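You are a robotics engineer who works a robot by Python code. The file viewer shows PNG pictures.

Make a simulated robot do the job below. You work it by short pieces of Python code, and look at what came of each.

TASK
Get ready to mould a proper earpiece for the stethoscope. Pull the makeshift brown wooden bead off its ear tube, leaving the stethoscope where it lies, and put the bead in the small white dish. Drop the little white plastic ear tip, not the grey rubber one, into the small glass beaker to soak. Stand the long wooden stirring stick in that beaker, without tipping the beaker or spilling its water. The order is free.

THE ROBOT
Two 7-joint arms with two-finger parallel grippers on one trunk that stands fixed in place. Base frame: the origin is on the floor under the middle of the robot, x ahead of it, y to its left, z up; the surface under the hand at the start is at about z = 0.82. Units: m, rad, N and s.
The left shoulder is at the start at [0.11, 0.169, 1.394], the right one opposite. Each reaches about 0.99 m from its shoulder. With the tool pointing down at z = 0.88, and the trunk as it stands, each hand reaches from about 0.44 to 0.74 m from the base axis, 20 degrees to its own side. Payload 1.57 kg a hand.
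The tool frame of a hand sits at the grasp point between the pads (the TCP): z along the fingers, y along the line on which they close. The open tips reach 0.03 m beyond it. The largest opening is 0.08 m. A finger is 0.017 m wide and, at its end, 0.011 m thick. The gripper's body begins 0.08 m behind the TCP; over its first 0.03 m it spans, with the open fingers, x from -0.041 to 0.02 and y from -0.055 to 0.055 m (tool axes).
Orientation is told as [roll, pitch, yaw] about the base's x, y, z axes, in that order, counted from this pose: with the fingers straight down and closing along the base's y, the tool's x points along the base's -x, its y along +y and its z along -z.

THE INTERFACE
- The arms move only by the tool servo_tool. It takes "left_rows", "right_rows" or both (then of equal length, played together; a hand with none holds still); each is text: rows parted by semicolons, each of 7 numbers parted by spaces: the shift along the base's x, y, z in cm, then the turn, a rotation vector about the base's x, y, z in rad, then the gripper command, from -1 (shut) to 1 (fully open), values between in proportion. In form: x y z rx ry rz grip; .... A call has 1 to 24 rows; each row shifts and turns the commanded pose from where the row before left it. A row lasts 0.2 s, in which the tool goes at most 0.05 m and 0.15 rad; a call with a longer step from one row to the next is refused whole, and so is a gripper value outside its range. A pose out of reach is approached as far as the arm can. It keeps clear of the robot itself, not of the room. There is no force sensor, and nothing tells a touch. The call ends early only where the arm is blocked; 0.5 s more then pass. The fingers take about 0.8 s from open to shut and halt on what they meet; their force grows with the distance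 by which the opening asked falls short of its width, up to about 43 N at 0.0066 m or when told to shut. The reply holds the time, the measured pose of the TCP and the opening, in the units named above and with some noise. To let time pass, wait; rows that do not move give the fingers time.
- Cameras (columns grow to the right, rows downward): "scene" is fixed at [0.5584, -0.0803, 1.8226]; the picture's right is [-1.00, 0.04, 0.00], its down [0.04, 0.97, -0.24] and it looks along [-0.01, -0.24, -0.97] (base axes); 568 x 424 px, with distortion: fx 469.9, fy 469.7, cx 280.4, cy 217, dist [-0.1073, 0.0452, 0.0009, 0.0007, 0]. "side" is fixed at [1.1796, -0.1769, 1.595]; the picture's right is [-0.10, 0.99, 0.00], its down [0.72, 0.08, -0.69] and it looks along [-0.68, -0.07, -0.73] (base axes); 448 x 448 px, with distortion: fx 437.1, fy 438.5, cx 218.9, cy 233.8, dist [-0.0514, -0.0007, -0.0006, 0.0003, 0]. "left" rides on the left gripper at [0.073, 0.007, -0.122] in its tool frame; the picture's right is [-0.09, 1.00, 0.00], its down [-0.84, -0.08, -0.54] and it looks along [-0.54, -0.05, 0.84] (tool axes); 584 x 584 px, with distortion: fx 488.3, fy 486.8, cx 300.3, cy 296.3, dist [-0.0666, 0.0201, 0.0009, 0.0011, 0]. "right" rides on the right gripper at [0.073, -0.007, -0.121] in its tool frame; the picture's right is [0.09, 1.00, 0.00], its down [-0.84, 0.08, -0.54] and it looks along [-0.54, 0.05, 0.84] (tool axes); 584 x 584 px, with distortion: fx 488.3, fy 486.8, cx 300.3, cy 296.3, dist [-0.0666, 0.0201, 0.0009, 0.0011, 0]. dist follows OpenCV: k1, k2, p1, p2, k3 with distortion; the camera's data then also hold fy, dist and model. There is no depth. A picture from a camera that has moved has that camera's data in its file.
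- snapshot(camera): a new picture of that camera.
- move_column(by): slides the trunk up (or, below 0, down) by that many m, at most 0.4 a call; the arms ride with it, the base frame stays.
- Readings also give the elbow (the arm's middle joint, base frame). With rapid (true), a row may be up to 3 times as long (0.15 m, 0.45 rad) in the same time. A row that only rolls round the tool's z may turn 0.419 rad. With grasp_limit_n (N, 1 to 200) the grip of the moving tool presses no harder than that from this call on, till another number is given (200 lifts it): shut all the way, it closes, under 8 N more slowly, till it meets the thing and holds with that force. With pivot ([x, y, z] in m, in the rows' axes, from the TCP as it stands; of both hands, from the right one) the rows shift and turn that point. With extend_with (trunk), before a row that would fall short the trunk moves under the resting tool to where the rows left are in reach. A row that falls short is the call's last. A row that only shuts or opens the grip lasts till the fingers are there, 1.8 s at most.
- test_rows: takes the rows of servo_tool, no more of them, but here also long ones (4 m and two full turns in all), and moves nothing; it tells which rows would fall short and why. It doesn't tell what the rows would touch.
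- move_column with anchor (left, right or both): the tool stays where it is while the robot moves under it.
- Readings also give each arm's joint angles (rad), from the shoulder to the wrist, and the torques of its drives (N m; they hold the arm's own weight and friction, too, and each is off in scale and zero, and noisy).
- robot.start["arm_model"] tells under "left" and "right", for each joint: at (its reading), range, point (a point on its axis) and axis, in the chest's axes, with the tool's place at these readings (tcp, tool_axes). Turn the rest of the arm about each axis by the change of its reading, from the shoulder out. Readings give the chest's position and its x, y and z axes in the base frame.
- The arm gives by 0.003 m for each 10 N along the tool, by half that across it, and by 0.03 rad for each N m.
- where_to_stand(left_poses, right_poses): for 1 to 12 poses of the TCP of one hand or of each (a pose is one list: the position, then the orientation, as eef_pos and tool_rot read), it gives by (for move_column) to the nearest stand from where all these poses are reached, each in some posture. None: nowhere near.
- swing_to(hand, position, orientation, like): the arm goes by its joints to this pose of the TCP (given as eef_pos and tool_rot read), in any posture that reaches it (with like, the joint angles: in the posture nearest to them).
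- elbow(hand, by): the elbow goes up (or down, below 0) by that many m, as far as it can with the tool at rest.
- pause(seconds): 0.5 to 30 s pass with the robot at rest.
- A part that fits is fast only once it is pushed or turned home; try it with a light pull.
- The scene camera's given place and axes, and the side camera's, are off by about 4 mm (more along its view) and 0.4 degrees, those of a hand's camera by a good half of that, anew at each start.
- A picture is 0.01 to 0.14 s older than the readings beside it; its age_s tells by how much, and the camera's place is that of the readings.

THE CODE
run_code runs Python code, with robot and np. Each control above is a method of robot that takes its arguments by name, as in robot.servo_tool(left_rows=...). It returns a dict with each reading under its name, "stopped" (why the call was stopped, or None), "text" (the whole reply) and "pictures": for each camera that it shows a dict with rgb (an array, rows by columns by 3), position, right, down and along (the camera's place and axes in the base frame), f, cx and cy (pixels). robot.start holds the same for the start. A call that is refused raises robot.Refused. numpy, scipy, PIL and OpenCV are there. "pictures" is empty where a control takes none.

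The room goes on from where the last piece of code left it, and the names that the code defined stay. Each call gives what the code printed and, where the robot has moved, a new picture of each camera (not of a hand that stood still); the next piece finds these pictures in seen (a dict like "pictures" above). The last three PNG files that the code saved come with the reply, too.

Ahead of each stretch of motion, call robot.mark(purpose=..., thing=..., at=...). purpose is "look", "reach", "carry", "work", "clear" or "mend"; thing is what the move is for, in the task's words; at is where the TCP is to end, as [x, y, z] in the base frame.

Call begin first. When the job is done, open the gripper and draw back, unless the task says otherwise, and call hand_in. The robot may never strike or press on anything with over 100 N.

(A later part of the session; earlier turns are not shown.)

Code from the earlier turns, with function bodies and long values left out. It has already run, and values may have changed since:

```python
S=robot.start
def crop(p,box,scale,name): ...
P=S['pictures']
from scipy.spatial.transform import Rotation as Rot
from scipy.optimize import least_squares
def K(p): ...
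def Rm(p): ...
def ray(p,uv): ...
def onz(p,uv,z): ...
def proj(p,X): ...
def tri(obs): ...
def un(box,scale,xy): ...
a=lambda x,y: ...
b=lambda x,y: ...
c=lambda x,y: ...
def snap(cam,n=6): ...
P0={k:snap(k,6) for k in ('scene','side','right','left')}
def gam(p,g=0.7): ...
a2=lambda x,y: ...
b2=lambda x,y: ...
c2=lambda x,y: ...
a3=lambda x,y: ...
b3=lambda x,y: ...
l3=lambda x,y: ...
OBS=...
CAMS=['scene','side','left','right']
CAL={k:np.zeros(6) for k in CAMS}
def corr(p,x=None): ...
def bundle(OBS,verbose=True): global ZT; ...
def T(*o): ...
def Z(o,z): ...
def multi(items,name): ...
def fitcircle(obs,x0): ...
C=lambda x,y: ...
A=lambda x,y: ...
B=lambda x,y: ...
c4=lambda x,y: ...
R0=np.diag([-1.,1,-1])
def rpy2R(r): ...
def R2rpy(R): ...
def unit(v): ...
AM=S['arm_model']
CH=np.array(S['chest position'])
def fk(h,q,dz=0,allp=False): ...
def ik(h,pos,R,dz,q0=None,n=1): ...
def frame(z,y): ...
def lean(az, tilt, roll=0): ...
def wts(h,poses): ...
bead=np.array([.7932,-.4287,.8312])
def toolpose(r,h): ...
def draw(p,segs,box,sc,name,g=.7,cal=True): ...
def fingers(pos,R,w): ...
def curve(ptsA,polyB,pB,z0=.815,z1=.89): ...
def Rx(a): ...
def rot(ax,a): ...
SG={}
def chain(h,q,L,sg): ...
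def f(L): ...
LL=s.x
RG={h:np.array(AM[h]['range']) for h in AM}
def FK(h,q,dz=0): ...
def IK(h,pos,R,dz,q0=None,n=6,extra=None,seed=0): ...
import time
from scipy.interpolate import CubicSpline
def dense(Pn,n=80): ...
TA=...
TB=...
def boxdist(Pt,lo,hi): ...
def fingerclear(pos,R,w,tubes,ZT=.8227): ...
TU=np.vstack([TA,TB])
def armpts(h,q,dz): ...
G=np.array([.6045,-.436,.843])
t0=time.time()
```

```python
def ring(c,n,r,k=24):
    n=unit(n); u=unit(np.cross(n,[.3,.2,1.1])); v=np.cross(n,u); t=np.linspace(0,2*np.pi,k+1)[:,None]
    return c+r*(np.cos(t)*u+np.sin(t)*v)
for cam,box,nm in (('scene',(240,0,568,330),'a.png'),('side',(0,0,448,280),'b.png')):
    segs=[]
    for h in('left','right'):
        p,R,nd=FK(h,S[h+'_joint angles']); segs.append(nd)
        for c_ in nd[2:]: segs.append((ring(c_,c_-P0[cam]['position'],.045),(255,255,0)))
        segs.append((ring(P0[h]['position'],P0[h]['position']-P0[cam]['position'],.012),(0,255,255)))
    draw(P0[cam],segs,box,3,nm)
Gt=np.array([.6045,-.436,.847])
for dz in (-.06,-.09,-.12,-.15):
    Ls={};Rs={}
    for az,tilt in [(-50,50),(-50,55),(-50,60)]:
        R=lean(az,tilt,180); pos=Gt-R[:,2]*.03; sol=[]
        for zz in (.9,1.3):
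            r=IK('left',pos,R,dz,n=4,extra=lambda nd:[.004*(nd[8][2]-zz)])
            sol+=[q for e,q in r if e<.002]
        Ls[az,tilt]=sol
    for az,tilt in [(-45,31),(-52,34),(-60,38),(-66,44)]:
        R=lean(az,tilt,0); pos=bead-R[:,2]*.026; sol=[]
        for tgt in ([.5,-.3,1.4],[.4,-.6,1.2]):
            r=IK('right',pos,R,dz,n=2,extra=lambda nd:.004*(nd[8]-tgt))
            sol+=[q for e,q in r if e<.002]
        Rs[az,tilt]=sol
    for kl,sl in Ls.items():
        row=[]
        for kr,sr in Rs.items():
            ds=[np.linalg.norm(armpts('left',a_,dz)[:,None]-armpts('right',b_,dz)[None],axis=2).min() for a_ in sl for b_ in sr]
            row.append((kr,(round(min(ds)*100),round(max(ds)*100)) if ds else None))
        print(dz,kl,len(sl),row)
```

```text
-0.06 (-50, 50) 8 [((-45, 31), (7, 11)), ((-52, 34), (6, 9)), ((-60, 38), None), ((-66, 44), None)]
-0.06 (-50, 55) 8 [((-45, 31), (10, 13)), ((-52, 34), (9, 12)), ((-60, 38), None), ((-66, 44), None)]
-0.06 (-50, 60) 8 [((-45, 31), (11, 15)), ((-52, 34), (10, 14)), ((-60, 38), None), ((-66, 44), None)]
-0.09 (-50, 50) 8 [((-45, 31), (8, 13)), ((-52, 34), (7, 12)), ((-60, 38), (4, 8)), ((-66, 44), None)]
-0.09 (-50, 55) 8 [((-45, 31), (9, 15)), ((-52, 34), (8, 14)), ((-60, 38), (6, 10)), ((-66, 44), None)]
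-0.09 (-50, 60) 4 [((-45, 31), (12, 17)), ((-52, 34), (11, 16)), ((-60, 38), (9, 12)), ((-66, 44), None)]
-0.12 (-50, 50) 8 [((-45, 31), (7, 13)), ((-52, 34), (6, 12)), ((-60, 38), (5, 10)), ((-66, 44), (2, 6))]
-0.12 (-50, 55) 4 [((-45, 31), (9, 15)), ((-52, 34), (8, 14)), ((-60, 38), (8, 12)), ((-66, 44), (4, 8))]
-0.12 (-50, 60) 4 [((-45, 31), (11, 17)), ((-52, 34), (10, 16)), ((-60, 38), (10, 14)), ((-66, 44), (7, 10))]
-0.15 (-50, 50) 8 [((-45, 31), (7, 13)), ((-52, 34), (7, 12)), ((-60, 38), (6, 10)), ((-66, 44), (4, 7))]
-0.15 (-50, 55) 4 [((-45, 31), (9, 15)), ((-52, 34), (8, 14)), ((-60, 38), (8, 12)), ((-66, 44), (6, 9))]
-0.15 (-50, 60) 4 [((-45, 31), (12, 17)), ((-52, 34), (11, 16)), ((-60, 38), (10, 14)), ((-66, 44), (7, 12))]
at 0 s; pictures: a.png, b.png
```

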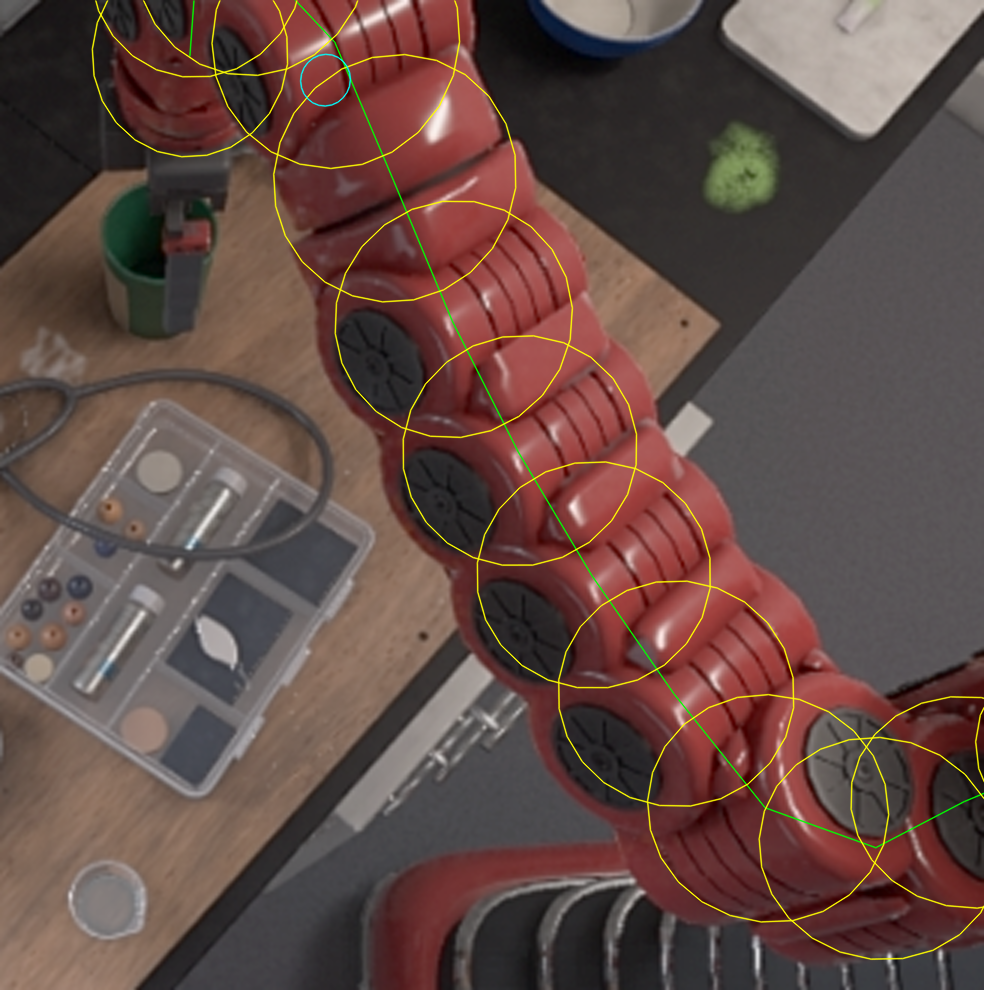

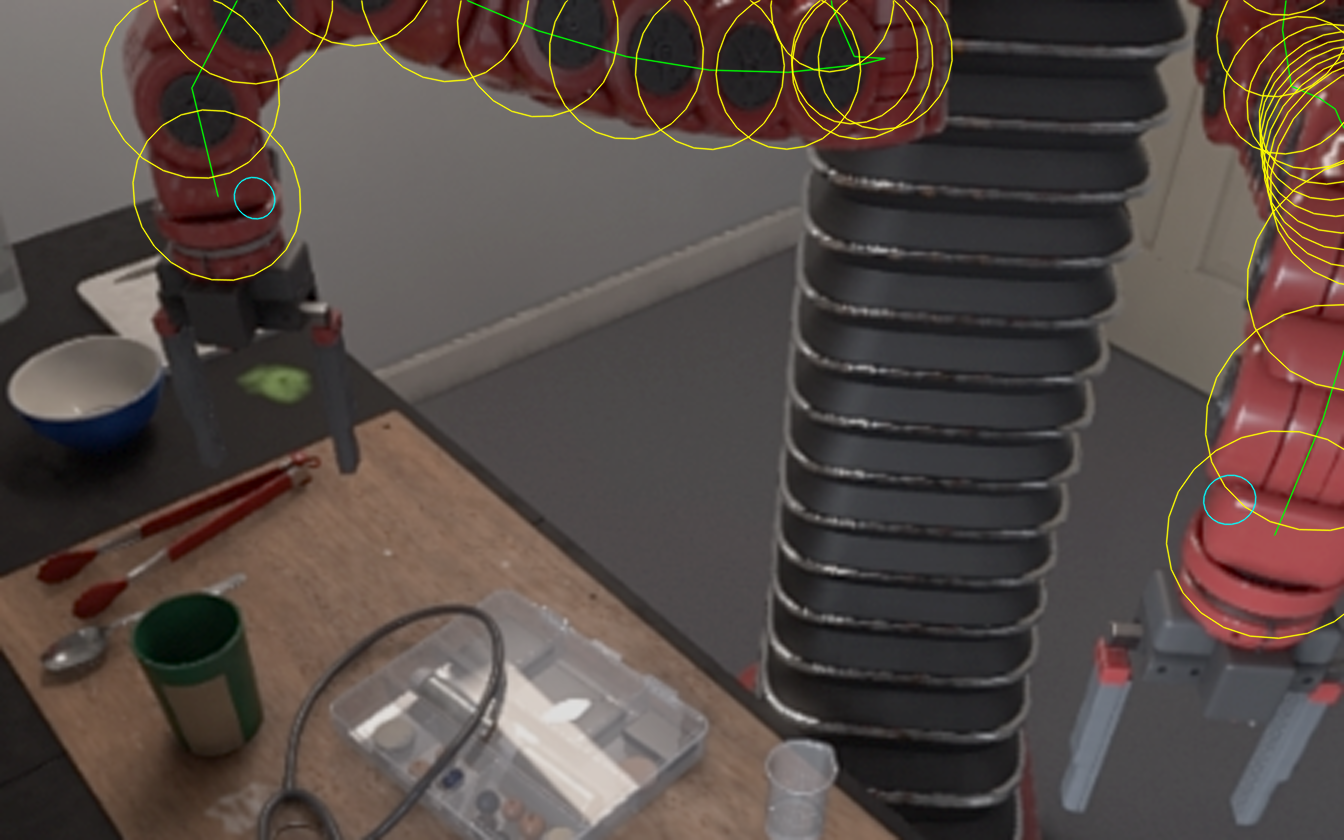

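```python
FT=[]
def ft(p,r,h,w,items):
    pos,R=toolpose(r,h)
    for sx,sy,uv in items: FT.append((p,pos,R,w,sx,sy,uv))
ft(P['right'],S,'right',.08,[(1,-1,un((125,185),7,(365,86))),(-1,-1,un((125,185),7,(378,400))),(1,1,un((400,205),7,(738-560,100))),(-1,1,un((400,205),7,(663-560,385)))])
ft(P['left'],S,'left',.08,[(1,-1,un((125,205),7,(342,113))),(-1,-1,un((125,205),7,(414,405))),(1,1,un((400,185),7,(701-560,100))),(-1,1,un((400,185),7,(688-560,410)))])
FP=np.array([.0085,0,.03,0])
def bundle(OBS,verbose=True):
    global ZT,FP
    names=list(OBS); X0=np.array([tri([(corr(p),uv) for p,uv in OBS[n][1]])[0] for n in names])
    def f(v):
        cal={k:v[6*i:6*i+6] for i,k in enumerate(CAMS)}; zt=v[24]; fp=v[25:29]; X=v[29:].reshape(-1,3); r=[]
        for k in CAMS:
            s=1 if k in('scene','side') else .55
            r+=list(cal[k][:3]/(s*np.array([.003,.003,.005])))+list(cal[k][3:]/(s*0.005))
        r.append((zt-.82)/.005); r+=list((fp-[.0085,0,.03,0])/[.0004,.001,.0006,.0004])
        cc={}
        def C(p):
            if id(p) not in cc: cc[id(p)]=corr(p,cal[p['cam']])
            return cc[id(p)]
        for p,pos,R,w,sx,sy,uv in FT: r+=list((proj(C(p),pos+R@[sx*fp[0]+fp[3],sy*(w/2+fp[1]),fp[2]])-uv)/.8)
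        for n,x in zip(names,X):
            t,o=OBS[n]
            if t: r.append((x[2]-zt)/.0003)
            for p,uv in o: r+=list((proj(C(p),x)-uv)/(.35 if p['cam'] in('scene','side') else 1.))
        return np.array(r)
    v0=np.r_[np.concatenate([CAL[k] for k in CAMS]),ZT,FP,X0.ravel()]
    s=least_squares(f,v0,loss='soft_l1',f_scale=1.5,x_scale=.001,max_nfev=25)
    for i,k in enumerate(CAMS): CAL[k]=s.x[6*i:6*i+6]
    ZT=s.x[24]; FP=s.x[25:29]; X=dict(zip(names,s.x[29:].reshape(-1,3)))
    print('ZT',ZT,'FP',FP,'cost',s.cost)
    for k in CAMS: print(k,CAL[k])
    for n in names:
        if verbose is True or n in verbose: print(n,X[n],[np.round(proj(corr(p),X[n])-uv,1).tolist() for p,uv in OBS[n][1]])
    return X
OBS['white']=(0,[(P['scene'],un((195,224),10,(225,285))),(P['side'],un((183,282),10,(278,296))),(P['right'],un((504,255),6,(196,317)))])
OBS['greytip']=(0,[(P['scene'],un((195,224),10,(285,226))),(P['side'],un((183,282),10,(227,245))),(P['right'],un((504,255),6,(149,247)))])
X=bundle(OBS,['white','greytip','bead','stickA','stickB'])
print([np.round(proj(corr(p),pos+R@[sx*FP[0]+FP[3],sy*(w/2+FP[1]),FP[2]])-uv,1).tolist() for p,pos,R,w,sx,sy,uv in FT])
Rw=lean(44.5,0); pw=X['white']+[0,0,.02]
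for dz in (0,-.06,-.12,-.18):
    print(dz,[(round(e*1000,1),np.round(q,2).tolist()) for e,q in [IK('right',pw,Rw,dz,n=1)[0],IK('right',np.array([.5616,-.1412,.93]),Rw,dz,n=1)[0],IK('left',np.array(S['left_eef_pos']),R0,dz,n=1)[0]]])
```

```text
ZT 0.8237666719011159 FP [0.0081 0.0013 0.0301 0.0001] cost 19.355492139727087
scene [ 0.0001  0.0003  0.0012 -0.0025  0.0037  0.0039]
side [-0.0004 -0.0017 -0.0011  0.0047 -0.0005  0.001 ]
left [ 0.0015  0.001   0.0021 -0.0004  0.003  -0.0004]
right [ 0.0005  0.0016  0.0024  0.      0.0003 -0.0008]
stickB [ 0.8208 -0.0246  0.8262] [[-0.2, 0.3], [-0.1, -0.0], [-0.6, -0.7]]
stickA [ 0.6436 -0.2006  0.827 ] [[0.0, -0.2], [0.2, 0.0]]
bead [ 0.7944 -0.4276  0.8323] [[0.1, 0.5], [-0.3, -0.0], [-0.2, 0.4]]
white [ 0.6822 -0.2476  0.8432] [[-0.1, -0.0], [0.1, -0.1], [-0.2, -0.2]]
greytip [ 0.6699 -0.2597  0.842 ] [[-0.3, 0.1], [0.0, -0.2], [-0.3, -0.7]]
[[0.1, 0.2], [0.1, -0.4], [-0.2, -0.4], [0.1, 1.2], [0.0, -0.3], [-0.0, -0.1], [0.0, 0.3], [0.1, -0.0]]
0 [(np.float64(0.0), [-0.36, 0.47, 0.33, 0.0, 0.1, -0.48, -1.09]), (np.float64(44.9), [-0.92, 0.65, 0.63, -0.12, -0.42, -0.46, -0.94]), (np.float64(0.0), [-0.1, 0.6, -0.07, 0.01, 0.04, -0.62, 0.25])]
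-0.06 [(np.float64(0.0), [-0.48, 0.5, 0.41, 0.01, 0.04, -0.53, -1.13]), (np.float64(52.0), [-1.02, 0.5, 0.63, 0.07, -0.02, -0.68, -1.03]), (np.float64(5.5), [-0.21, 0.64, -0.0, 0.01, 0.0, -0.65, 0.21])]
-0.12 [(np.float64(0.0), [-0.52, 0.57, 0.44, -0.01, -0.12, -0.54, -1.15]), (np.float64(48.8), [-1.05, 0.61, 0.63, 0.06, -0.34, -0.68, -1.08]), (np.float64(24.6), [-0.21, 0.65, -0.0, 0.05, 0.0, -0.68, 0.21])]
-0.18 [(np.float64(0.0), [-0.52, 0.63, 0.44, -0.02, -0.24, -0.57, -1.14]), (np.float64(48.0), [-1.12, 0.65, 0.63, 0.08, -0.51, -0.68, -1.1]), (np.float64(61.2), [0.13, 0.65, -0.19, 0.09, 0.2, -0.68, 0.35])]
at 0 s; pictures: none, as the robot has not moved
```

```python
BK=np.array([.5628,-.1405,.8928])
def show(h,pos,R,dz,n=10,q0=None):
    e,q=IK(h,pos,R,dz,n=n,q0=q0)[0]; return round(float(e)*1000,1),np.round(q,2).tolist()
for dz in (0,-.12):
    print('dz',dz)
    print(' dish',show('right',pw,Rw,dz))
    for tilt in (0,10,20,30):
        R=lean(0,tilt,0)@rot(2,np.radians(-44.5)); print(' beaker',tilt,show('right',BK+[0,0,.006]-R[:,2]*.03,R,dz))
print(wts('right',[(BK+[0,0,.036],Rw)]))
print(wts('right',[(pw,Rw)]))
```

```text
dz 0
 dish (0.0, [-0.36, 0.47, 0.33, 0.0, 0.1, -0.48, -1.09])
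 beaker 0 (19.0, [0.31, 0.18, -0.63, 0.42, -1.32, -0.68, -1.2])
 beaker 10 (0.0, [-0.31, 0.17, 0.59, 0.49, 1.29, -0.68, -0.1])
 beaker 20 (0.0, [-0.09, 0.13, 0.47, 0.58, 1.09, -0.68, -0.04])
 beaker 30 (0.2, [-0.04, 0.09, 0.63, 0.63, -1.96, 0.56, -3.0])
dz -0.12
 dish (0.0, [-0.52, 0.57, 0.44, -0.01, -0.12, -0.54, -1.15])
 beaker 0 (48.2, [-1.05, 0.61, 0.63, 0.06, -0.33, -0.68, -1.08])
 beaker 10 (34.7, [-0.05, 0.25, -0.63, 0.54, -1.67, -0.68, -1.46])
 beaker 20 (5.5, [-0.07, 0.26, -0.63, 0.58, -1.66, -0.68, -1.53])
 beaker 30 (0.0, [-0.25, 0.24, -0.57, 0.65, -1.59, -0.65, -1.64])
by: 0.1
by: -0.1
at 0 s; pictures: scene, side
```

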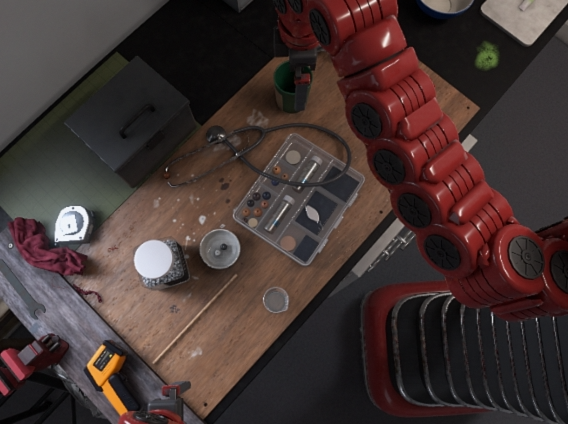

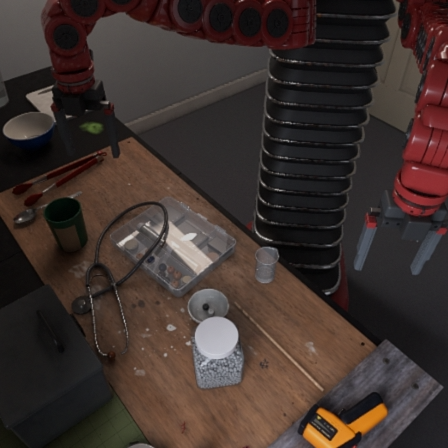

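```python
qd=IK('right',pw,Rw,0,n=1)[0][1]
for dz in (0,-.06):
    for az,tilt in ((0,-10),(0,-20),(0,-28),(44.5,-20),(44.5,-30),(90,20),(90,30),(135,20),(135,30)):
        Rt=Rot.from_rotvec(np.radians(-tilt)*np.array([-np.sin(np.radians(az)),np.cos(np.radians(az)),0])).as_matrix()
        R=Rt@Rw; print(dz,az,tilt,show('right',BK+[0,0,.008]-R[:,2]*.03,R,dz,n=1,q0=qd))
sA_,sB_=X['stickA'],X['stickB']; su=unit(sB_-sA_); print(su,np.linalg.norm(sB_-sA_))
for dz in (0,-.12):
    for s_ in (.09,.12,.15):
        print('pick',dz,s_,show('right',sA_+su*s_+[0,0,.028],lean(44.8,0),dz,n=1,q0=qd))
    for az in (45,70,90,110):
        R=lean(az,68); g=np.array([BK[0],BK[1],.83])-R[:,0]*.12; print('place',dz,az,show('right',g-R[:,2]*.028,R,dz,n=3,q0=qd))
```

```text
0 0 -10 (13.7, [-0.92, 0.65, 0.63, -0.12, -0.42, -0.49, -0.96])
0 0 -20 (0.0, [-0.83, 0.56, 0.53, -0.05, -0.17, -0.59, -0.99])
0 0 -28 (0.0, [-0.45, 0.55, 0.27, -0.06, -0.08, -0.63, -0.87])
0 44.5 -20 (0.0, [-1.11, 0.54, 0.61, -0.04, -0.33, -0.56, -0.88])
0 44.5 -30 (0.0, [-0.85, 0.52, 0.4, -0.03, -0.34, -0.61, -0.76])
0 90 20 (39.4, [-0.66, 0.65, 0.63, -0.14, -0.09, -0.48, -1.29])
0 90 30 (29.2, [-0.53, 0.65, 0.63, -0.17, 0.04, -0.48, -1.44])
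0 135 20 (0.3, [-0.77, 0.65, 0.63, -0.12, -0.22, -0.51, -1.14])
0 135 30 (0.0, [-0.39, 0.61, 0.4, -0.15, 0.04, -0.55, -1.13])
-0.06 0 -10 (19.9, [-0.98, 0.65, 0.63, -0.05, -0.41, -0.58, -1.01])
-0.06 0 -20 (0.0, [-0.9, 0.56, 0.56, 0.02, -0.19, -0.68, -1.03])
-0.06 0 -28 (0.0, [-0.49, 0.61, 0.31, -0.08, -0.2, -0.64, -0.88])
-0.06 44.5 -20 (0.5, [-1.11, 0.65, 0.63, -0.06, -0.61, -0.56, -0.86])
-0.06 44.5 -30 (0.0, [-0.89, 0.59, 0.44, -0.05, -0.51, -0.63, -0.78])
-0.06 90 20 (49.0, [-0.73, 0.65, 0.63, -0.07, -0.1, -0.59, -1.25])
-0.06 90 30 (42.0, [-0.6, 0.65, 0.63, -0.09, 0.04, -0.59, -1.37])
-0.06 135 20 (8.0, [-0.82, 0.65, 0.63, -0.05, -0.22, -0.61, -1.15])
-0.06 135 30 (0.0, [-0.53, 0.65, 0.49, -0.11, -0.09, -0.61, -1.12])
[ 0.7093  0.7049 -0.0032] 0.24978094388660393
pick 0 0.09 (0.0, [-0.11, 0.47, 0.04, 0.01, 0.01, -0.48, -0.75])
pick 0 0.12 (13.8, [-0.09, 0.47, 0.0, 0.01, 0.0, -0.46, -0.7])
pick 0 0.15 (28.4, [-0.12, 0.47, 0.0, 0.01, 0.0, -0.44, -0.67])
place 0 45 (56.1, [0.11, -0.03, 0.63, 0.58, -2.03, 0.18, -3.0])
place 0 70 (17.2, [1.2, 0.62, -0.63, -0.3, -1.33, 0.45, 0.58])
place 0 90 (0.0, [-0.36, 0.55, 0.6, -0.17, 0.67, -0.62, -2.51])
place 0 110 (0.0, [0.07, 0.51, 0.22, -0.12, 0.75, -0.68, -2.46])
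pick -0.12 0.09 (0.0, [-0.49, 0.51, 0.3, 0.06, 0.03, -0.6, -0.88])
pick -0.12 0.12 (1.2, [-0.09, 0.54, 0.0, 0.01, -0.0, -0.55, -0.7])
pick -0.12 0.15 (15.7, [-0.12, 0.54, 0.0, 0.01, -0.0, -0.53, -0.67])
place -0.12 45 (39.9, [0.38, 0.12, 0.63, 0.65, -1.54, 0.29, -3.0])
place -0.12 70 (57.9, [1.3, 0.65, -0.63, -0.19, -1.48, 0.52, 1.01])
place -0.12 90 (15.0, [1.29, 0.65, -0.63, -0.15, -1.63, 0.55, 1.05])
place -0.12 110 (0.0, [0.87, 0.63, -0.37, -0.17, -1.98, 0.63, 0.91])
at 0 s; pictures: none, as the robot has not moved
```

```python
from scipy.spatial.transform import RotationSpline, Slerp
from scipy.interpolate import PchipInterpolator
CMD={h:[*toolpose(S,h),1.0] for h in('left','right')}
LAST=S
def gw(w): return float(np.clip(2*w/.08-1,-1,1))
def path(h,wps,v=.042,wv=.125,n=None,ease=True,start=None):
    """wps: list of (pos,R,grip). returns list of absolute poses, one per row"""
    st=start or CMD[h]
    W=[tuple(st)]+[tuple(w) for w in wps]
    Ps=np.array([w[0] for w in W],float); Rs=Rot.from_matrix([w[1] for w in W]); gs=np.array([w[2] for w in W],float)
    d=np.maximum(np.maximum(np.linalg.norm(np.diff(Ps,axis=0),axis=1)/v,(Rs[1:]*Rs[:-1].inv()).magnitude()/wv),1e-3)
    t=np.r_[0,np.cumsum(d)]; tt=np.linspace(0,t[-1],400)
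    Pp=PchipInterpolator(t,Ps)(tt) if len(W)>2 else np.array([np.interp(tt,t,Ps[:,i]) for i in range(3)]).T
    Rr=Slerp(t,Rs)(tt)
    c=np.r_[0,np.cumsum(np.maximum(np.maximum(np.linalg.norm(np.diff(Pp,axis=0),axis=1)/v,(Rr[1:]*Rr[:-1].inv()).magnitude()/wv),1e-9))]
    N=n or max(1,int(np.ceil(c[-1]+(1.4 if ease and c[-1]>1 else 0))))
    wt=np.ones(N)
    if ease and N>=4:
        if ease in(True,'in'): wt[0]=.5;wt[1]=.9
        if ease in(True,'out'): wt[-1]=.35;wt[-2]=.8
    u=np.cumsum(wt)/wt.sum()*c[-1]; ti=np.clip(np.interp(u,c,tt),0,t[-1])
    return [(np.array([np.interp(x,tt,Pp[:,i]) for i in range(3)]),Slerp(t,Rs)(x).as_matrix(),float(np.interp(x,t,gs))) for x in ti]
def rows(h,poses):
    p,R,_=CMD[h]; out=[]
    for p2,R2,g in poses:
        out.append(' '.join('%.4f'%x for x in [*((p2-p)*100),*Rot.from_matrix(R2@R.T).as_rotvec(),g])); p,R=p2,R2
    return '; '.join(out)
def test(**hp): 
    r=robot.test_rows(**{h+'_rows':rows(h,ps) for h,ps in hp.items()}); return r['text']
def rep(r,hs=('right',)):
    print('t',r['time_s'],'stopped',r['stopped'],'chest z',r['chest position'][2])
    for h in hs:
        p,R=toolpose(r,h); print(h,'pos',p,'err mm',np.round((p-CMD[h][0])*1000,1),'rot err',np.round(Rot.from_matrix(R@CMD[h][1].T).as_rotvec(),3),'w',r[h+'_grip_width'],'\n  q',r[h+'_joint angles'],'elbow',r[h+'_elbow'],'\n  tq',r[h+'_joint torques'])
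def go(kw={},**hp):
    global LAST
    r=robot.servo_tool(**{h+'_rows':rows(h,ps) for h,ps in hp.items()},**kw)
    for h,ps in hp.items(): CMD[h]=list(ps[-1])
    LAST=r; rep(r,tuple(hp))
    if r['stopped']: print(r['text'])
    return r
wt_=X['white']
hov=np.array([wt_[0],wt_[1],.918])
ps=path('right',[([.655,-.295,.99],lean(36,0),gw(.03)),(hov,Rw,gw(.022))])
print(len(ps)); print(rows('right',ps)); print(test(right=ps))
```

```text
11
1.1718 1.5121 -0.3564 -0.0000 -0.0001 0.0393 0.9217; 2.0646 2.6959 -0.8566 -0.0001 -0.0001 0.0726 0.7771; 2.2104 2.9410 -1.2668 -0.0001 -0.0002 0.0831 0.6115; 2.1044 2.8674 -1.5779 -0.0001 -0.0002 0.0855 0.4411; 1.9844 2.7830 -1.8597 -0.0001 -0.0002 0.0877 0.2664; 1.8554 2.6946 -2.1071 -0.0001 -0.0002 0.0898 0.0875; 1.7215 2.6090 -2.3181 -0.0001 -0.0002 0.0921 -0.0959; 1.5807 2.5239 -2.5045 -0.0001 -0.0002 0.0898 -0.2669; 1.2778 2.1608 -2.9674 0.0000 0.0000 0.0649 -0.3544; 0.8347 1.5046 -2.5945 0.0000 0.0000 0.0494 -0.4209; 0.3329 0.6300 -1.1611 0.0000 0.0000 0.0216 -0.4500
right hand would fall short: row 2, 3, 4 (row 2: joint 2, 3, 6 at its end (1 is at the shoulder); short by 0.031 m and 0.052 rad; another posture of the arm reaches the last pose; with extend_with the robot looks for a place from which the rows are in reach)
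at 0 s; pictures: scene, side
```

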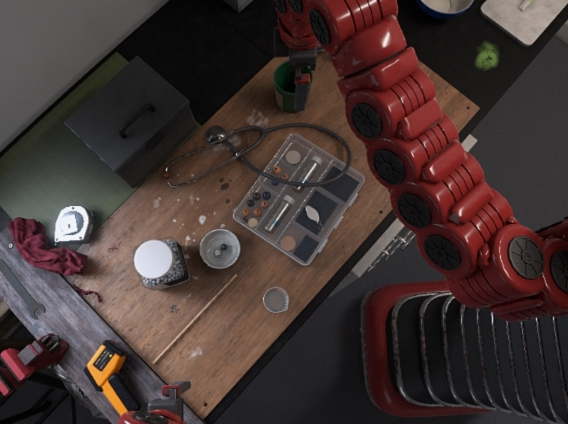

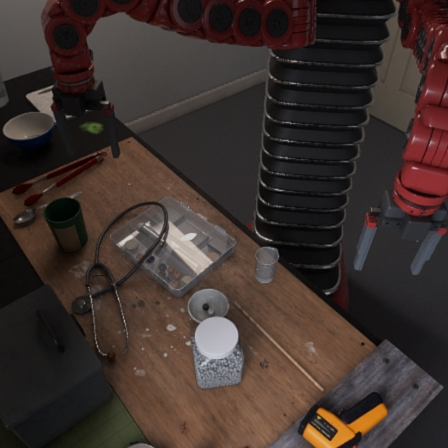

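```python
ps=path('right',[([.595,-.455,1.07],lean(12,0),gw(.06)),([.665,-.335,.99],lean(32,0),gw(.032)),(hov,Rw,gw(.022))])
print(len(ps)); t=test(right=ps); print(t)
```

```text
11
every row is in reach
at 0 s; pictures: scene, side
```

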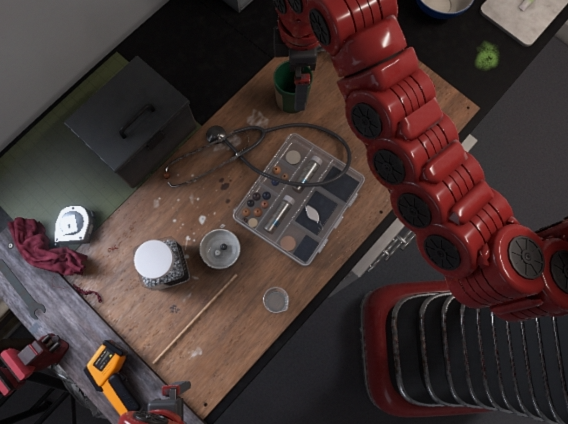

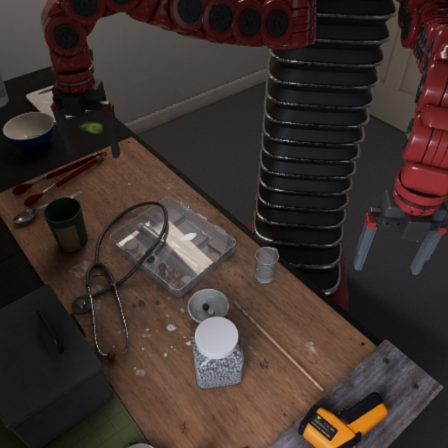

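```python
robot.mark(purpose='reach',thing='white plastic ear tip',at=[float(wt_[0]),float(wt_[1]),.864])
r=go(right=ps)
```

```text
t 3.9 stopped None chest z 1.3125
right pos [ 0.6813 -0.2456  0.9187] err mm [-0.9  2.   0.7] rot err [-0.001 -0.001 -0.003] w 0.0219 
  q [-0.494, 0.548, 0.429, -0.051, -0.056, -0.469, -1.131] elbow [0.5048, -0.1795, 1.241] 
  tq [-0.19, 12.7, -0.56, 3.4, -0.09, 0.07, -0.01]
at 4 s; pictures: scene, right, side
```

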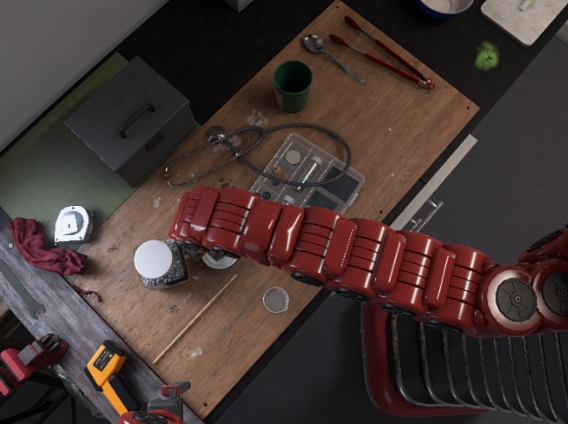

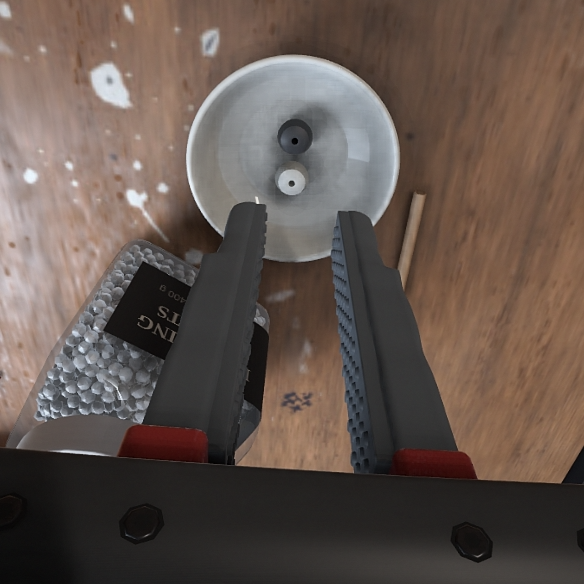

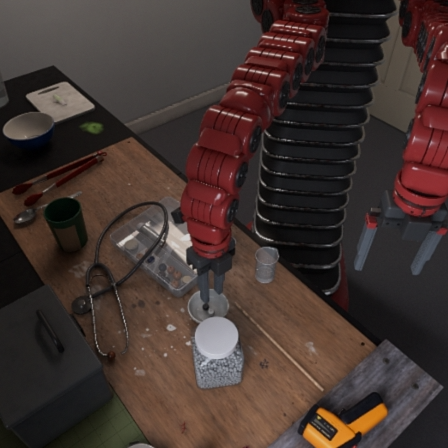

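```python
def snap(cam,n=4):
    rs=[robot.snapshot(camera=cam) for _ in range(n)]; ps=[x['pictures'][cam] for x in rs]
    q=dict(ps[0]); q['rgb']=np.clip(np.mean([p['rgb'].astype(float) for p in ps],0)+.5,0,255).astype(np.uint8)
    for k in ('position','right','down','along'): q[k]=np.mean([p[k] for p in ps],0)
    q['cam']=cam; q['r']=rs[-1]; q['sd']=np.std([p['position'] for p in ps],0)
    return q
H1=snap('right'); print(H1['position'],H1['sd'],H1['r'].keys(),seen['right']['position'])
crop(gam(H1,.9),(170,40,430,290),4,'a.png')
crop(gam(H1,.9),(0,0,300,250),4,'b.png')
S1=snap('side'); crop(gam(S1,.6),(150,180,280,340),7,'c.png')
```

```text
[ 0.634  -0.3006  1.0417] [0. 0. 0.] dict_keys(['stopped', 'text', 'taken', 'pictures']) [ 0.634  -0.3006  1.0417]
at 4 s; pictures: a.png, b.png, c.png
```

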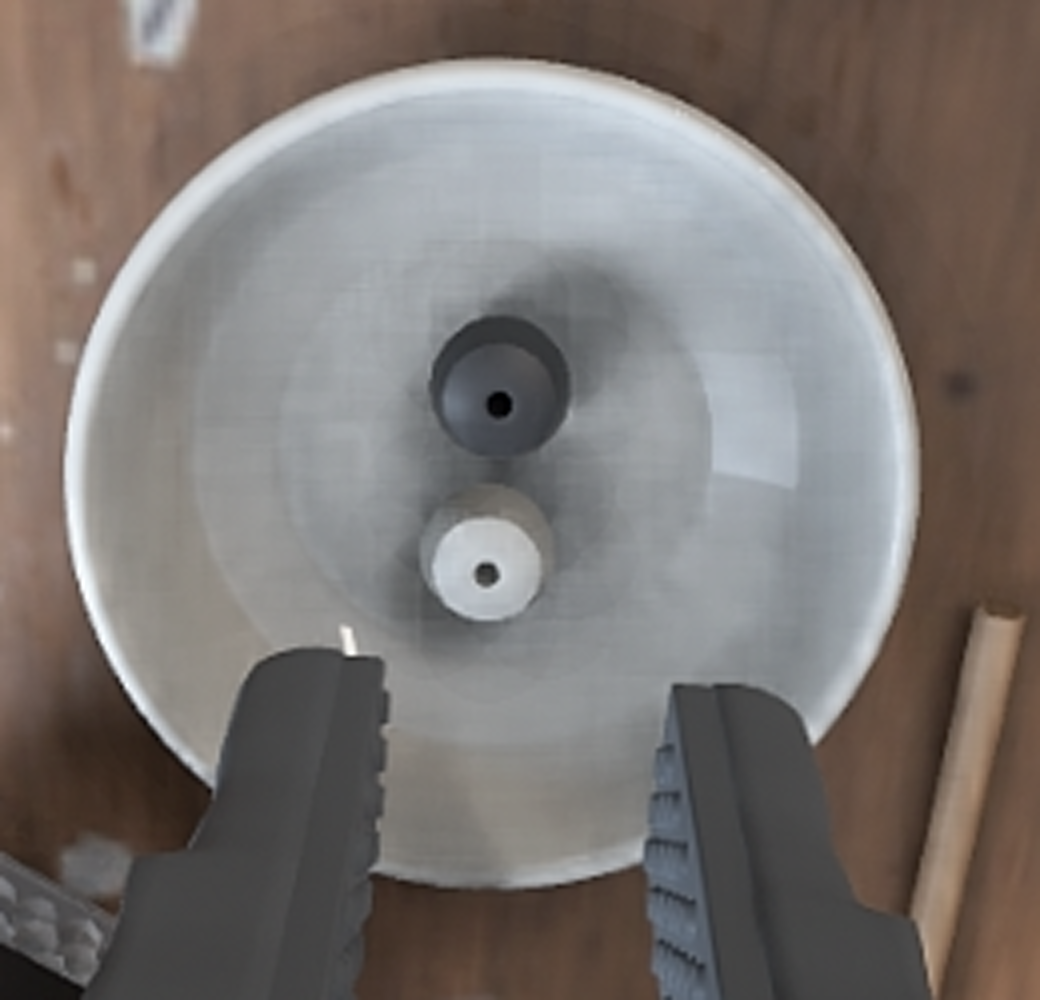

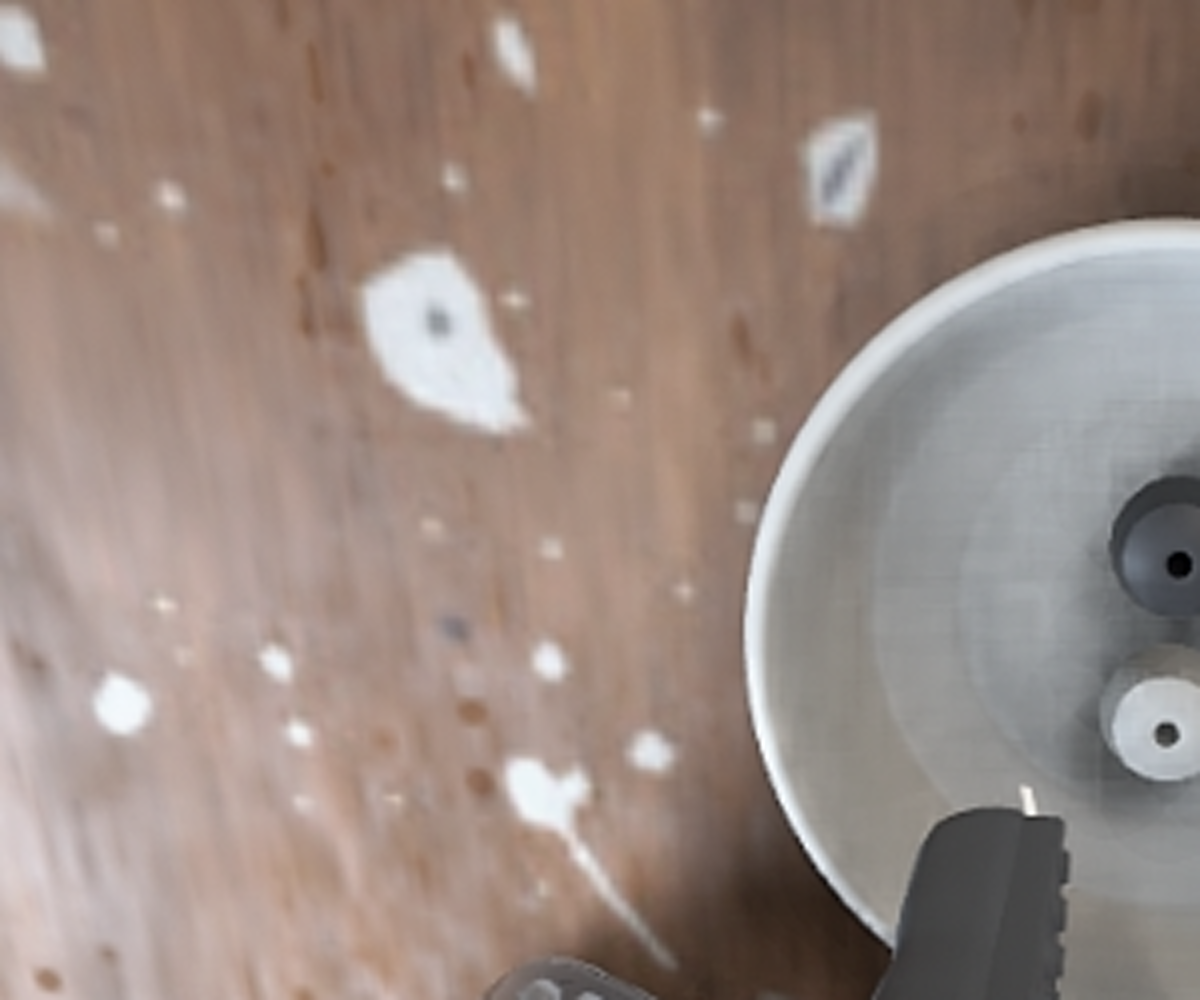

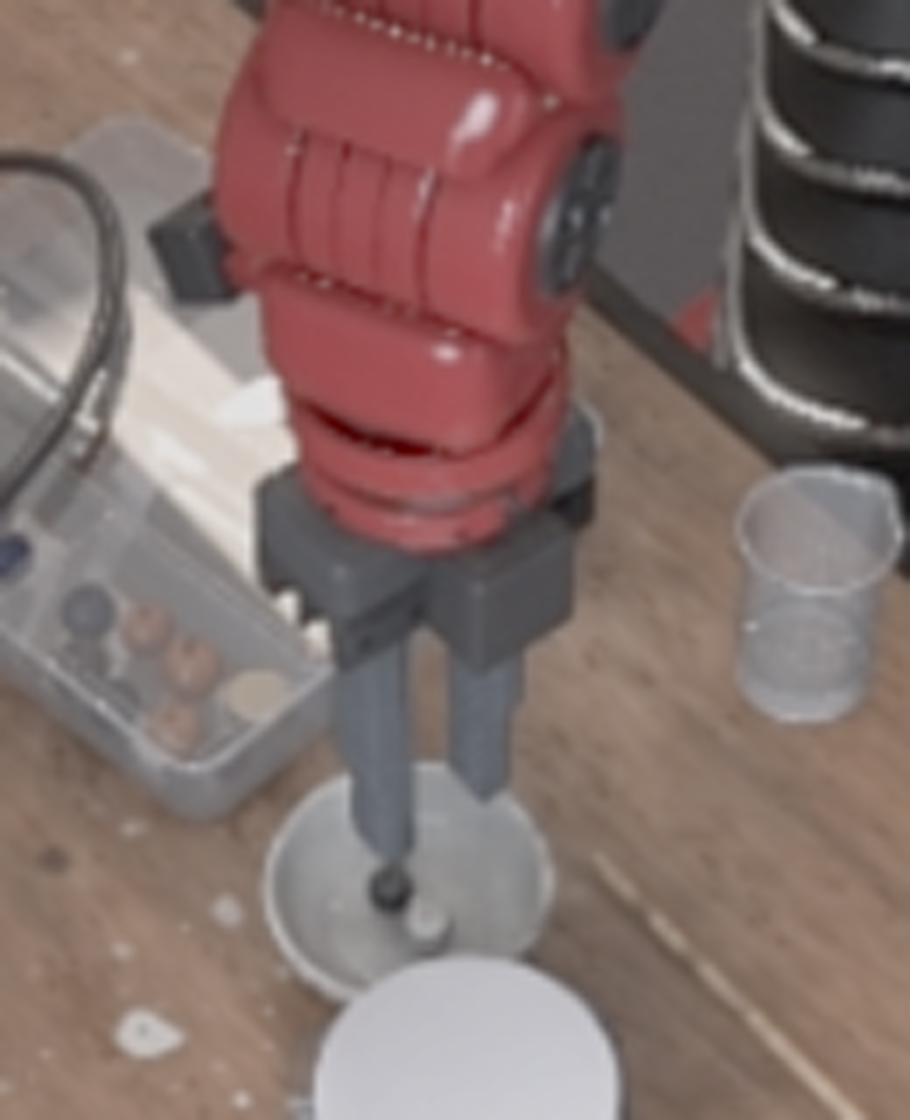

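```python
h1=lambda x,y:(H1,un((170,40),4,(x,y))); h1b=lambda x,y:(H1,un((0,0),4,(x,y)))
OBS['white'][1].append(h1(486,573)); OBS['greytip'][1].append(h1(498,403))
OBS['stickA'][1].append(h1(1000,612)); OBS['s2'][1].append(h1b(122,705)); OBS['s10'][1].append(h1b(440,340)); OBS['grey'][1].append((H1,(297,401)))
OBS['s13']=(1,[a2(731,783),b2(912,400),h1b(842,170),(P['right'],un((504,255),6,(96,77)))])
OBS['s14']=(1,[a2(699,734),b2(836,428),h1b(515,55)])
OBS['s15']=(1,[a3(708,118),h1(960,384),(P['right'],un((504,255),6,(386,8)))])
OBS['s16']=(1,[a2(572,778),b2(859,585),h1b(275,662)])
ft(H1,r,'right',.0219,[(1,-1,h1(384,659)[1]),(1,1,h1(672,686)[1])])
X=bundle(OBS,['white','greytip','bead','stickA','stickB','s2','s10','s13','s14','s15','s16','grey'])
print([np.round(proj(corr(p),pos+R@[sx*FP[0]+FP[3],sy*(w/2+FP[1]),FP[2]])-uv,1).tolist() for p,pos,R,w,sx,sy,uv in FT])
A=lambda x,y:(P['scene'],un((195,224),10,(x,y)))
B=lambda x,y:(P['side'],un((183,282),10,(x-500,y)))
C=lambda x,y:(P['right'],un((504,255),6,(x-1000,y)))
DR,_=fitcircle([A(250,55),A(445,250),A(250,440),A(55,250),B(553,245),B(760,72),B(955,240),B(620,120),B(890,120),B(610,370),C(1040,180),C(1260,97),C(1455,245),C(1420,135),C(1380,415),C(1260,492),h1(500,75),h1(76,480),h1(908,480),h1(500,880),h1(200,190),h1(790,190)],[.68,-.25,.85,.04]); print('rim',DR,_)
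def ringfit(obs):
    f=lambda v:[1000*(np.hypot(*(onz(corr(p),uv,v[0])[:2]-DR[:2]))-v[1]) for p,uv in obs]
    s=least_squares(f,[.835,.025]); return s.x,np.round(s.fun,1)
print('ring2',ringfit([h1(193,450),h1(798,450),h1(490,745),h1(260,640),h1(260,255),h1(780,340)]))
print('ring1',ringfit([h1(277,450),h1(712,440),h1(490,660),h1(700,365),h1(340,590),h1(330,315)]))
for z in (.828,.831,.834): print(z,'white base',Z(h1(420,555),z),Z(h1(553,555),z),Z(h1(487,484),z))
print(Z(h1(432,568),.841),Z(h1(542,568),.841))
```

```text
ZT 0.8208937006367157 FP [0.008  0.0011 0.0299 0.    ] cost 124.54169939876692
scene [-0.0004  0.0008  0.0025 -0.0027  0.0016  0.0019]
side [-0.0003 -0.0007 -0.0019  0.0018 -0.0009 -0.0009]
left [ 0.0006  0.0007  0.003  -0.0026  0.0084 -0.0002]
right [ 0.0007  0.0011  0.0029 -0.0022 -0.0018  0.0005]
stickB [ 0.8232 -0.0236  0.8235] [[-0.2, 0.3], [-0.1, -0.0], [-0.4, -0.6]]
stickA [ 0.6464 -0.2004  0.824 ] [[-0.1, -0.2], [0.1, 0.1], [0.4, -0.1]]
grey [ 0.7799 -0.1329  0.8209] [[0.2, 0.1], [-0.1, 0.1], [0.0, -0.2], [-0.3, 0.4]]
s2 [ 0.7808 -0.325   0.8209] [[0.1, -0.2], [0.1, 0.1], [0.7, -0.1], [-0.2, 0.0]]
s10 [ 0.7196 -0.3252  0.8209] [[-0.2, -0.1], [0.2, -0.1], [0.1, -0.1]]
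bead [ 0.7977 -0.4275  0.8295] [[0.2, 0.4], [-0.4, -0.0], [0.2, 0.4]]
white [ 0.6849 -0.247   0.8407] [[-0.1, 0.1], [0.2, -0.2], [-0.3, -0.2], [-0.2, -0.2]]
greytip [ 0.6725 -0.2594  0.8393] [[-0.3, 0.1], [0.0, -0.3], [-0.7, -0.8], [0.0, 0.1]]
s13 [ 0.6751 -0.3085  0.8209] [[-0.1, 0.2], [0.2, 0.1], [0.8, -0.8], [-46.7, 16.1]]
s14 [ 0.6924 -0.3375  0.8209] [[-0.2, -0.1], [0.3, 0.2], [0.1, -0.5]]
s15 [ 0.6354 -0.2243  0.8209] [[0.1, -0.0], [0.1, 0.3], [-0.7, -0.2]]
s16 [ 0.7624 -0.3158  0.8209] [[-0.1, -0.1], [0.0, -0.1], [0.2, 0.1]]
[[0.6, 1.4], [0.6, 0.2], [-0.2, 0.3], [0.3, 1.3], [-0.1, -0.2], [-0.3, -0.4], [0.1, 0.6], [0.0, -0.3], [-1.2, -1.8], [-0.6, -2.3]]
rim [ 0.6784 -0.2531  0.8508  0.0411] [ 0.2  0.2 -0.7 -0.5 -0.3  0.4  0.1 -0.5 -0.6  1.1 -0.5 -0.7 -0.3  1.8  0.3  0.2 -0.1  0.1 -0.1 -0.5 -0.   0.4]
ring2 (array([0.8336, 0.0324]), array([-0.2, -0.2, -0.2,  0.4,  0.1,  0.1]))
ring1 (array([0.8292, 0.0235]), array([ 0.3, -0.1,  0.1,  0.4, -0.2, -0.4]))
0.828 white base [ 0.6923 -0.25    0.828 ] [ 0.681  -0.2403  0.828 ] [ 0.6813 -0.2513  0.828 ]
0.831 white base [ 0.6915 -0.2507  0.831 ] [ 0.6803 -0.2412  0.831 ] [ 0.6806 -0.2519  0.831 ]
0.834 white base [ 0.6907 -0.2514  0.834 ] [ 0.6797 -0.242   0.834 ] [ 0.68   -0.2526  0.834 ]
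[ 0.6888 -0.2511  0.841 ] [ 0.68   -0.2435  0.841 ]
at 4 s; pictures: none, as the robot has not moved
```

```python
OBS['s13']=(1,OBS['s13'][1][:3])
for p,rr in((P['right'],S),(H1,r)):
    pos,R=toolpose(rr,'right'); print(R.T@(p['position']-pos),(Rm(p)@R).ravel())
NU={}
def corr(p,x=None,nu=None):
    x=CAL[p['cam']] if x is None else x
    if nu is None: nu=NU.get(tuple(np.round(p['position'],4)),np.zeros(6)) if p['cam'] in('left','right') else np.zeros(6)
    x=x+nu
    R=Rm(p); q=dict(p)
    q['position']=np.array(p['position'])+R.T@x[:3]
    R2=Rot.from_rotvec(x[3:]).as_matrix().T@R
    q['right'],q['down'],q['along']=R2
    return q
def fproj(p,R,x,nu,Xs):
    x=x+nu; c=(Xs-(p['position']+R.T@x[:3]))@(Rot.from_rotvec(x[3:]).as_matrix().T@R).T
    u=c[:,0]/c[:,2];v=c[:,1]/c[:,2];r2=u*u+v*v;k1,k2,p1,p2,k3=p['dist'];d=1+k1*r2+k2*r2*r2
    return np.c_[(u*d+2*p1*u*v+p2*(r2+2*u*u))*p['f']+p['cx'],(v*d+p1*(r2+2*v*v)+2*p2*u*v)*p['fy']+p['cy']]
def bundle(OBS,verbose=True):
    global ZT,FP
    names=list(OBS); X0=np.array([tri([(corr(p),uv) for p,uv in OBS[n][1]])[0] for n in names])
    pics={}
    for i,n in enumerate(names):
        for p,uv in OBS[n][1]:
            k=tuple(np.round(p['position'],4)); e=pics.setdefault(k,[p,Rm(p),[],[]]); e[2].append(i); e[3].append(uv)
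    hk=[k for k in pics if pics[k][0]['cam'] in('left','right')]; nh=len(hk); tb=np.array([OBS[n][0] for n in names])==1
    FR=[Rm(e[0]) for e in FT]
    def f(v):
        cal={k:v[6*i:6*i+6] for i,k in enumerate(CAMS)}; zt=v[24]; fp=v[25:29]; nu=dict(zip(hk,v[29:29+6*nh].reshape(-1,6))); X=v[29+6*nh:].reshape(-1,3); r=[]
        for k in CAMS:
            s=1 if k in('scene','side') else .55
            r+=[cal[k][:3]/(s*np.array([.003,.003,.005])),cal[k][3:]/(s*0.005)]
        for k in hk: r.append(nu[k]/np.r_[[.0004]*3,[.0012]*3])
        r+=[[(zt-.82)/.005],(fp-[.0085,0,.03,0])/[.0004,.001,.0006,.0004],(X[tb,2]-zt)/.0003]
        for (p,pos,R,w,sx,sy,uv),Rp in zip(FT,FR): r.append((fproj(p,Rp,cal[p['cam']],0,(pos+R@[sx*fp[0]+fp[3],sy*(w/2+fp[1]),fp[2]])[None])[0]-uv)/1.)
        for k,(p,Rp,ii,uv) in pics.items(): r.append(((fproj(p,Rp,cal[p['cam']],nu.get(k,0),X[ii])-np.array(uv))/(.3 if p['cam'] in('scene','side') else .8)).ravel())
        return np.concatenate(r)
    v0=np.r_[np.concatenate([CAL[k] for k in CAMS]),ZT,FP,np.zeros(6*nh),X0.ravel()]
    s=least_squares(f,v0,loss='soft_l1',f_scale=1.5,x_scale=.001,max_nfev=40)
    for i,k in enumerate(CAMS): CAL[k]=s.x[6*i:6*i+6]
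    ZT=s.x[24]; FP=s.x[25:29]; NU.update(zip(hk,s.x[29:29+6*nh].reshape(-1,6))); X=dict(zip(names,s.x[29+6*nh:].reshape(-1,3)))
    C=np.linalg.inv(s.jac.T@s.jac)
    print('ZT',round(ZT,4),'+-',round(np.sqrt(C[24,24]),4),'FP',FP,'cost',s.cost)
    for k in CAMS: print(k,CAL[k])
    for k in hk: print('nu',NU[k])
    for n in names:
        if verbose is True or n in verbose: print(n,X[n],[np.round(proj(corr(p),X[n])-uv,1).tolist() for p,uv in OBS[n][1]])
    return X
X=bundle(OBS,['white','greytip','bead','stickA','stickB'])
```

```text
[ 0.0728 -0.0073 -0.1222] [ 0.0922  0.9957 -0.0012 -0.8373  0.0769 -0.5413 -0.5389  0.0509  0.8409]
[ 0.0723 -0.0065 -0.123 ] [ 0.093   0.9957  0.0005 -0.8371  0.0785 -0.5414 -0.5391  0.0499  0.8408]
ZT 0.8207 +- 0.0015 FP [0.008  0.0011 0.03   0.0001] cost 36.33849701781129
scene [-0.0004  0.0006  0.0015 -0.0028  0.0021  0.0021]
side [-0.0003 -0.0009 -0.0025  0.0019 -0.0009 -0.0007]
left [ 0.0007  0.0009  0.0028 -0.0011  0.0075 -0.0003]
right [ 0.0007  0.0012  0.0026 -0.0013 -0.0016 -0.0002]
nu [ 0.0001  0.0002  0.0001 -0.0004  0.0009 -0.0002]
nu [ 0.0002 -0.0001 -0.0002  0.0002  0.0001  0.0007]
nu [-0.      0.      0.0001 -0.0001 -0.0004 -0.0007]
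stickB [ 0.8231 -0.0234  0.8234] [[-0.2, 0.3], [-0.1, -0.0], [-0.5, -0.6]]
stickA [ 0.6459 -0.2005  0.8237] [[-0.1, -0.2], [0.1, 0.1], [0.2, -0.0]]
bead [ 0.7974 -0.4278  0.8293] [[0.2, 0.4], [-0.4, -0.0], [0.0, 0.4]]
white [ 0.6845 -0.2471  0.8405] [[-0.1, 0.1], [0.2, -0.2], [-0.3, -0.0], [-0.2, -0.2]]
greytip [ 0.672  -0.2595  0.8391] [[-0.3, 0.1], [0.0, -0.3], [-0.7, -0.7], [0.0, 0.2]]
at 4 s; pictures: none, as the robot has not moved
```

```python
CTS={'right':[],'left':[]}
def addct(rr,p,h):
    pos,R=toolpose(rr,h); CTS[h].append((R.T@(p['position']-pos),Rm(p)@R))
addct(S,P['right'],'right');addct(r,H1,'right');addct(S,P['left'],'left')
def camtool(p,h='right'):
    t=np.mean([c_[0] for c_ in CTS[h]]+[[.073,-.007,-.121] if h=='right' else [.073,.007,-.122]],0); M=Rot.from_matrix([c_[1] for c_ in CTS[h]]).mean().as_matrix()
    R=Rm(p).T@M; return p['position']-R@t,R
print(camtool(H1)[0],r['right_eef_pos'])
cur=(camtool(H1)[0]+np.array(r['right_eef_pos']))/2
off=cur-CMD['right'][0]; print('off',off)
tgt=np.r_[X['white'][:2]-.0015*np.array([.713,.70]),.8622]
cm=tgt-off*.7
g=gw(.022)
ps=path('right',[(np.r_[cm[:2],.89],Rw,g),(cm,Rw,g)],v=.02)
print(test(right=ps))
r=go(right=ps)
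H2=snap('right'); addct(r,H2,'right'); print(camtool(H2)[0],tgt)
crop(gam(H2,.9),(170,100,430,330),4,'a.png')
```

```text
[ 0.6814 -0.245   0.9196] [0.6813, -0.2456, 0.9187]
off [-0.0009  0.0023  0.0012]
every row is in reach
t 5.5 stopped None chest z 1.3125
right pos [ 0.6822 -0.2494  0.8641] err mm [-1.8  0.3  2.7] rot err [-0.001 -0.001 -0.003] w 0.0219 
  q [-0.367, 0.504, 0.342, -0.049, 0.04, -0.44, -1.1] elbow [0.5067, -0.193, 1.197] 
  tq [-0.11, 14.21, 0.58, 3.77, -0.09, -0.07, -0.03]
[ 0.6813 -0.2486  0.8641] [ 0.6834 -0.2482  0.8622]
at 5 s; pictures: scene, right, side, a.png
```

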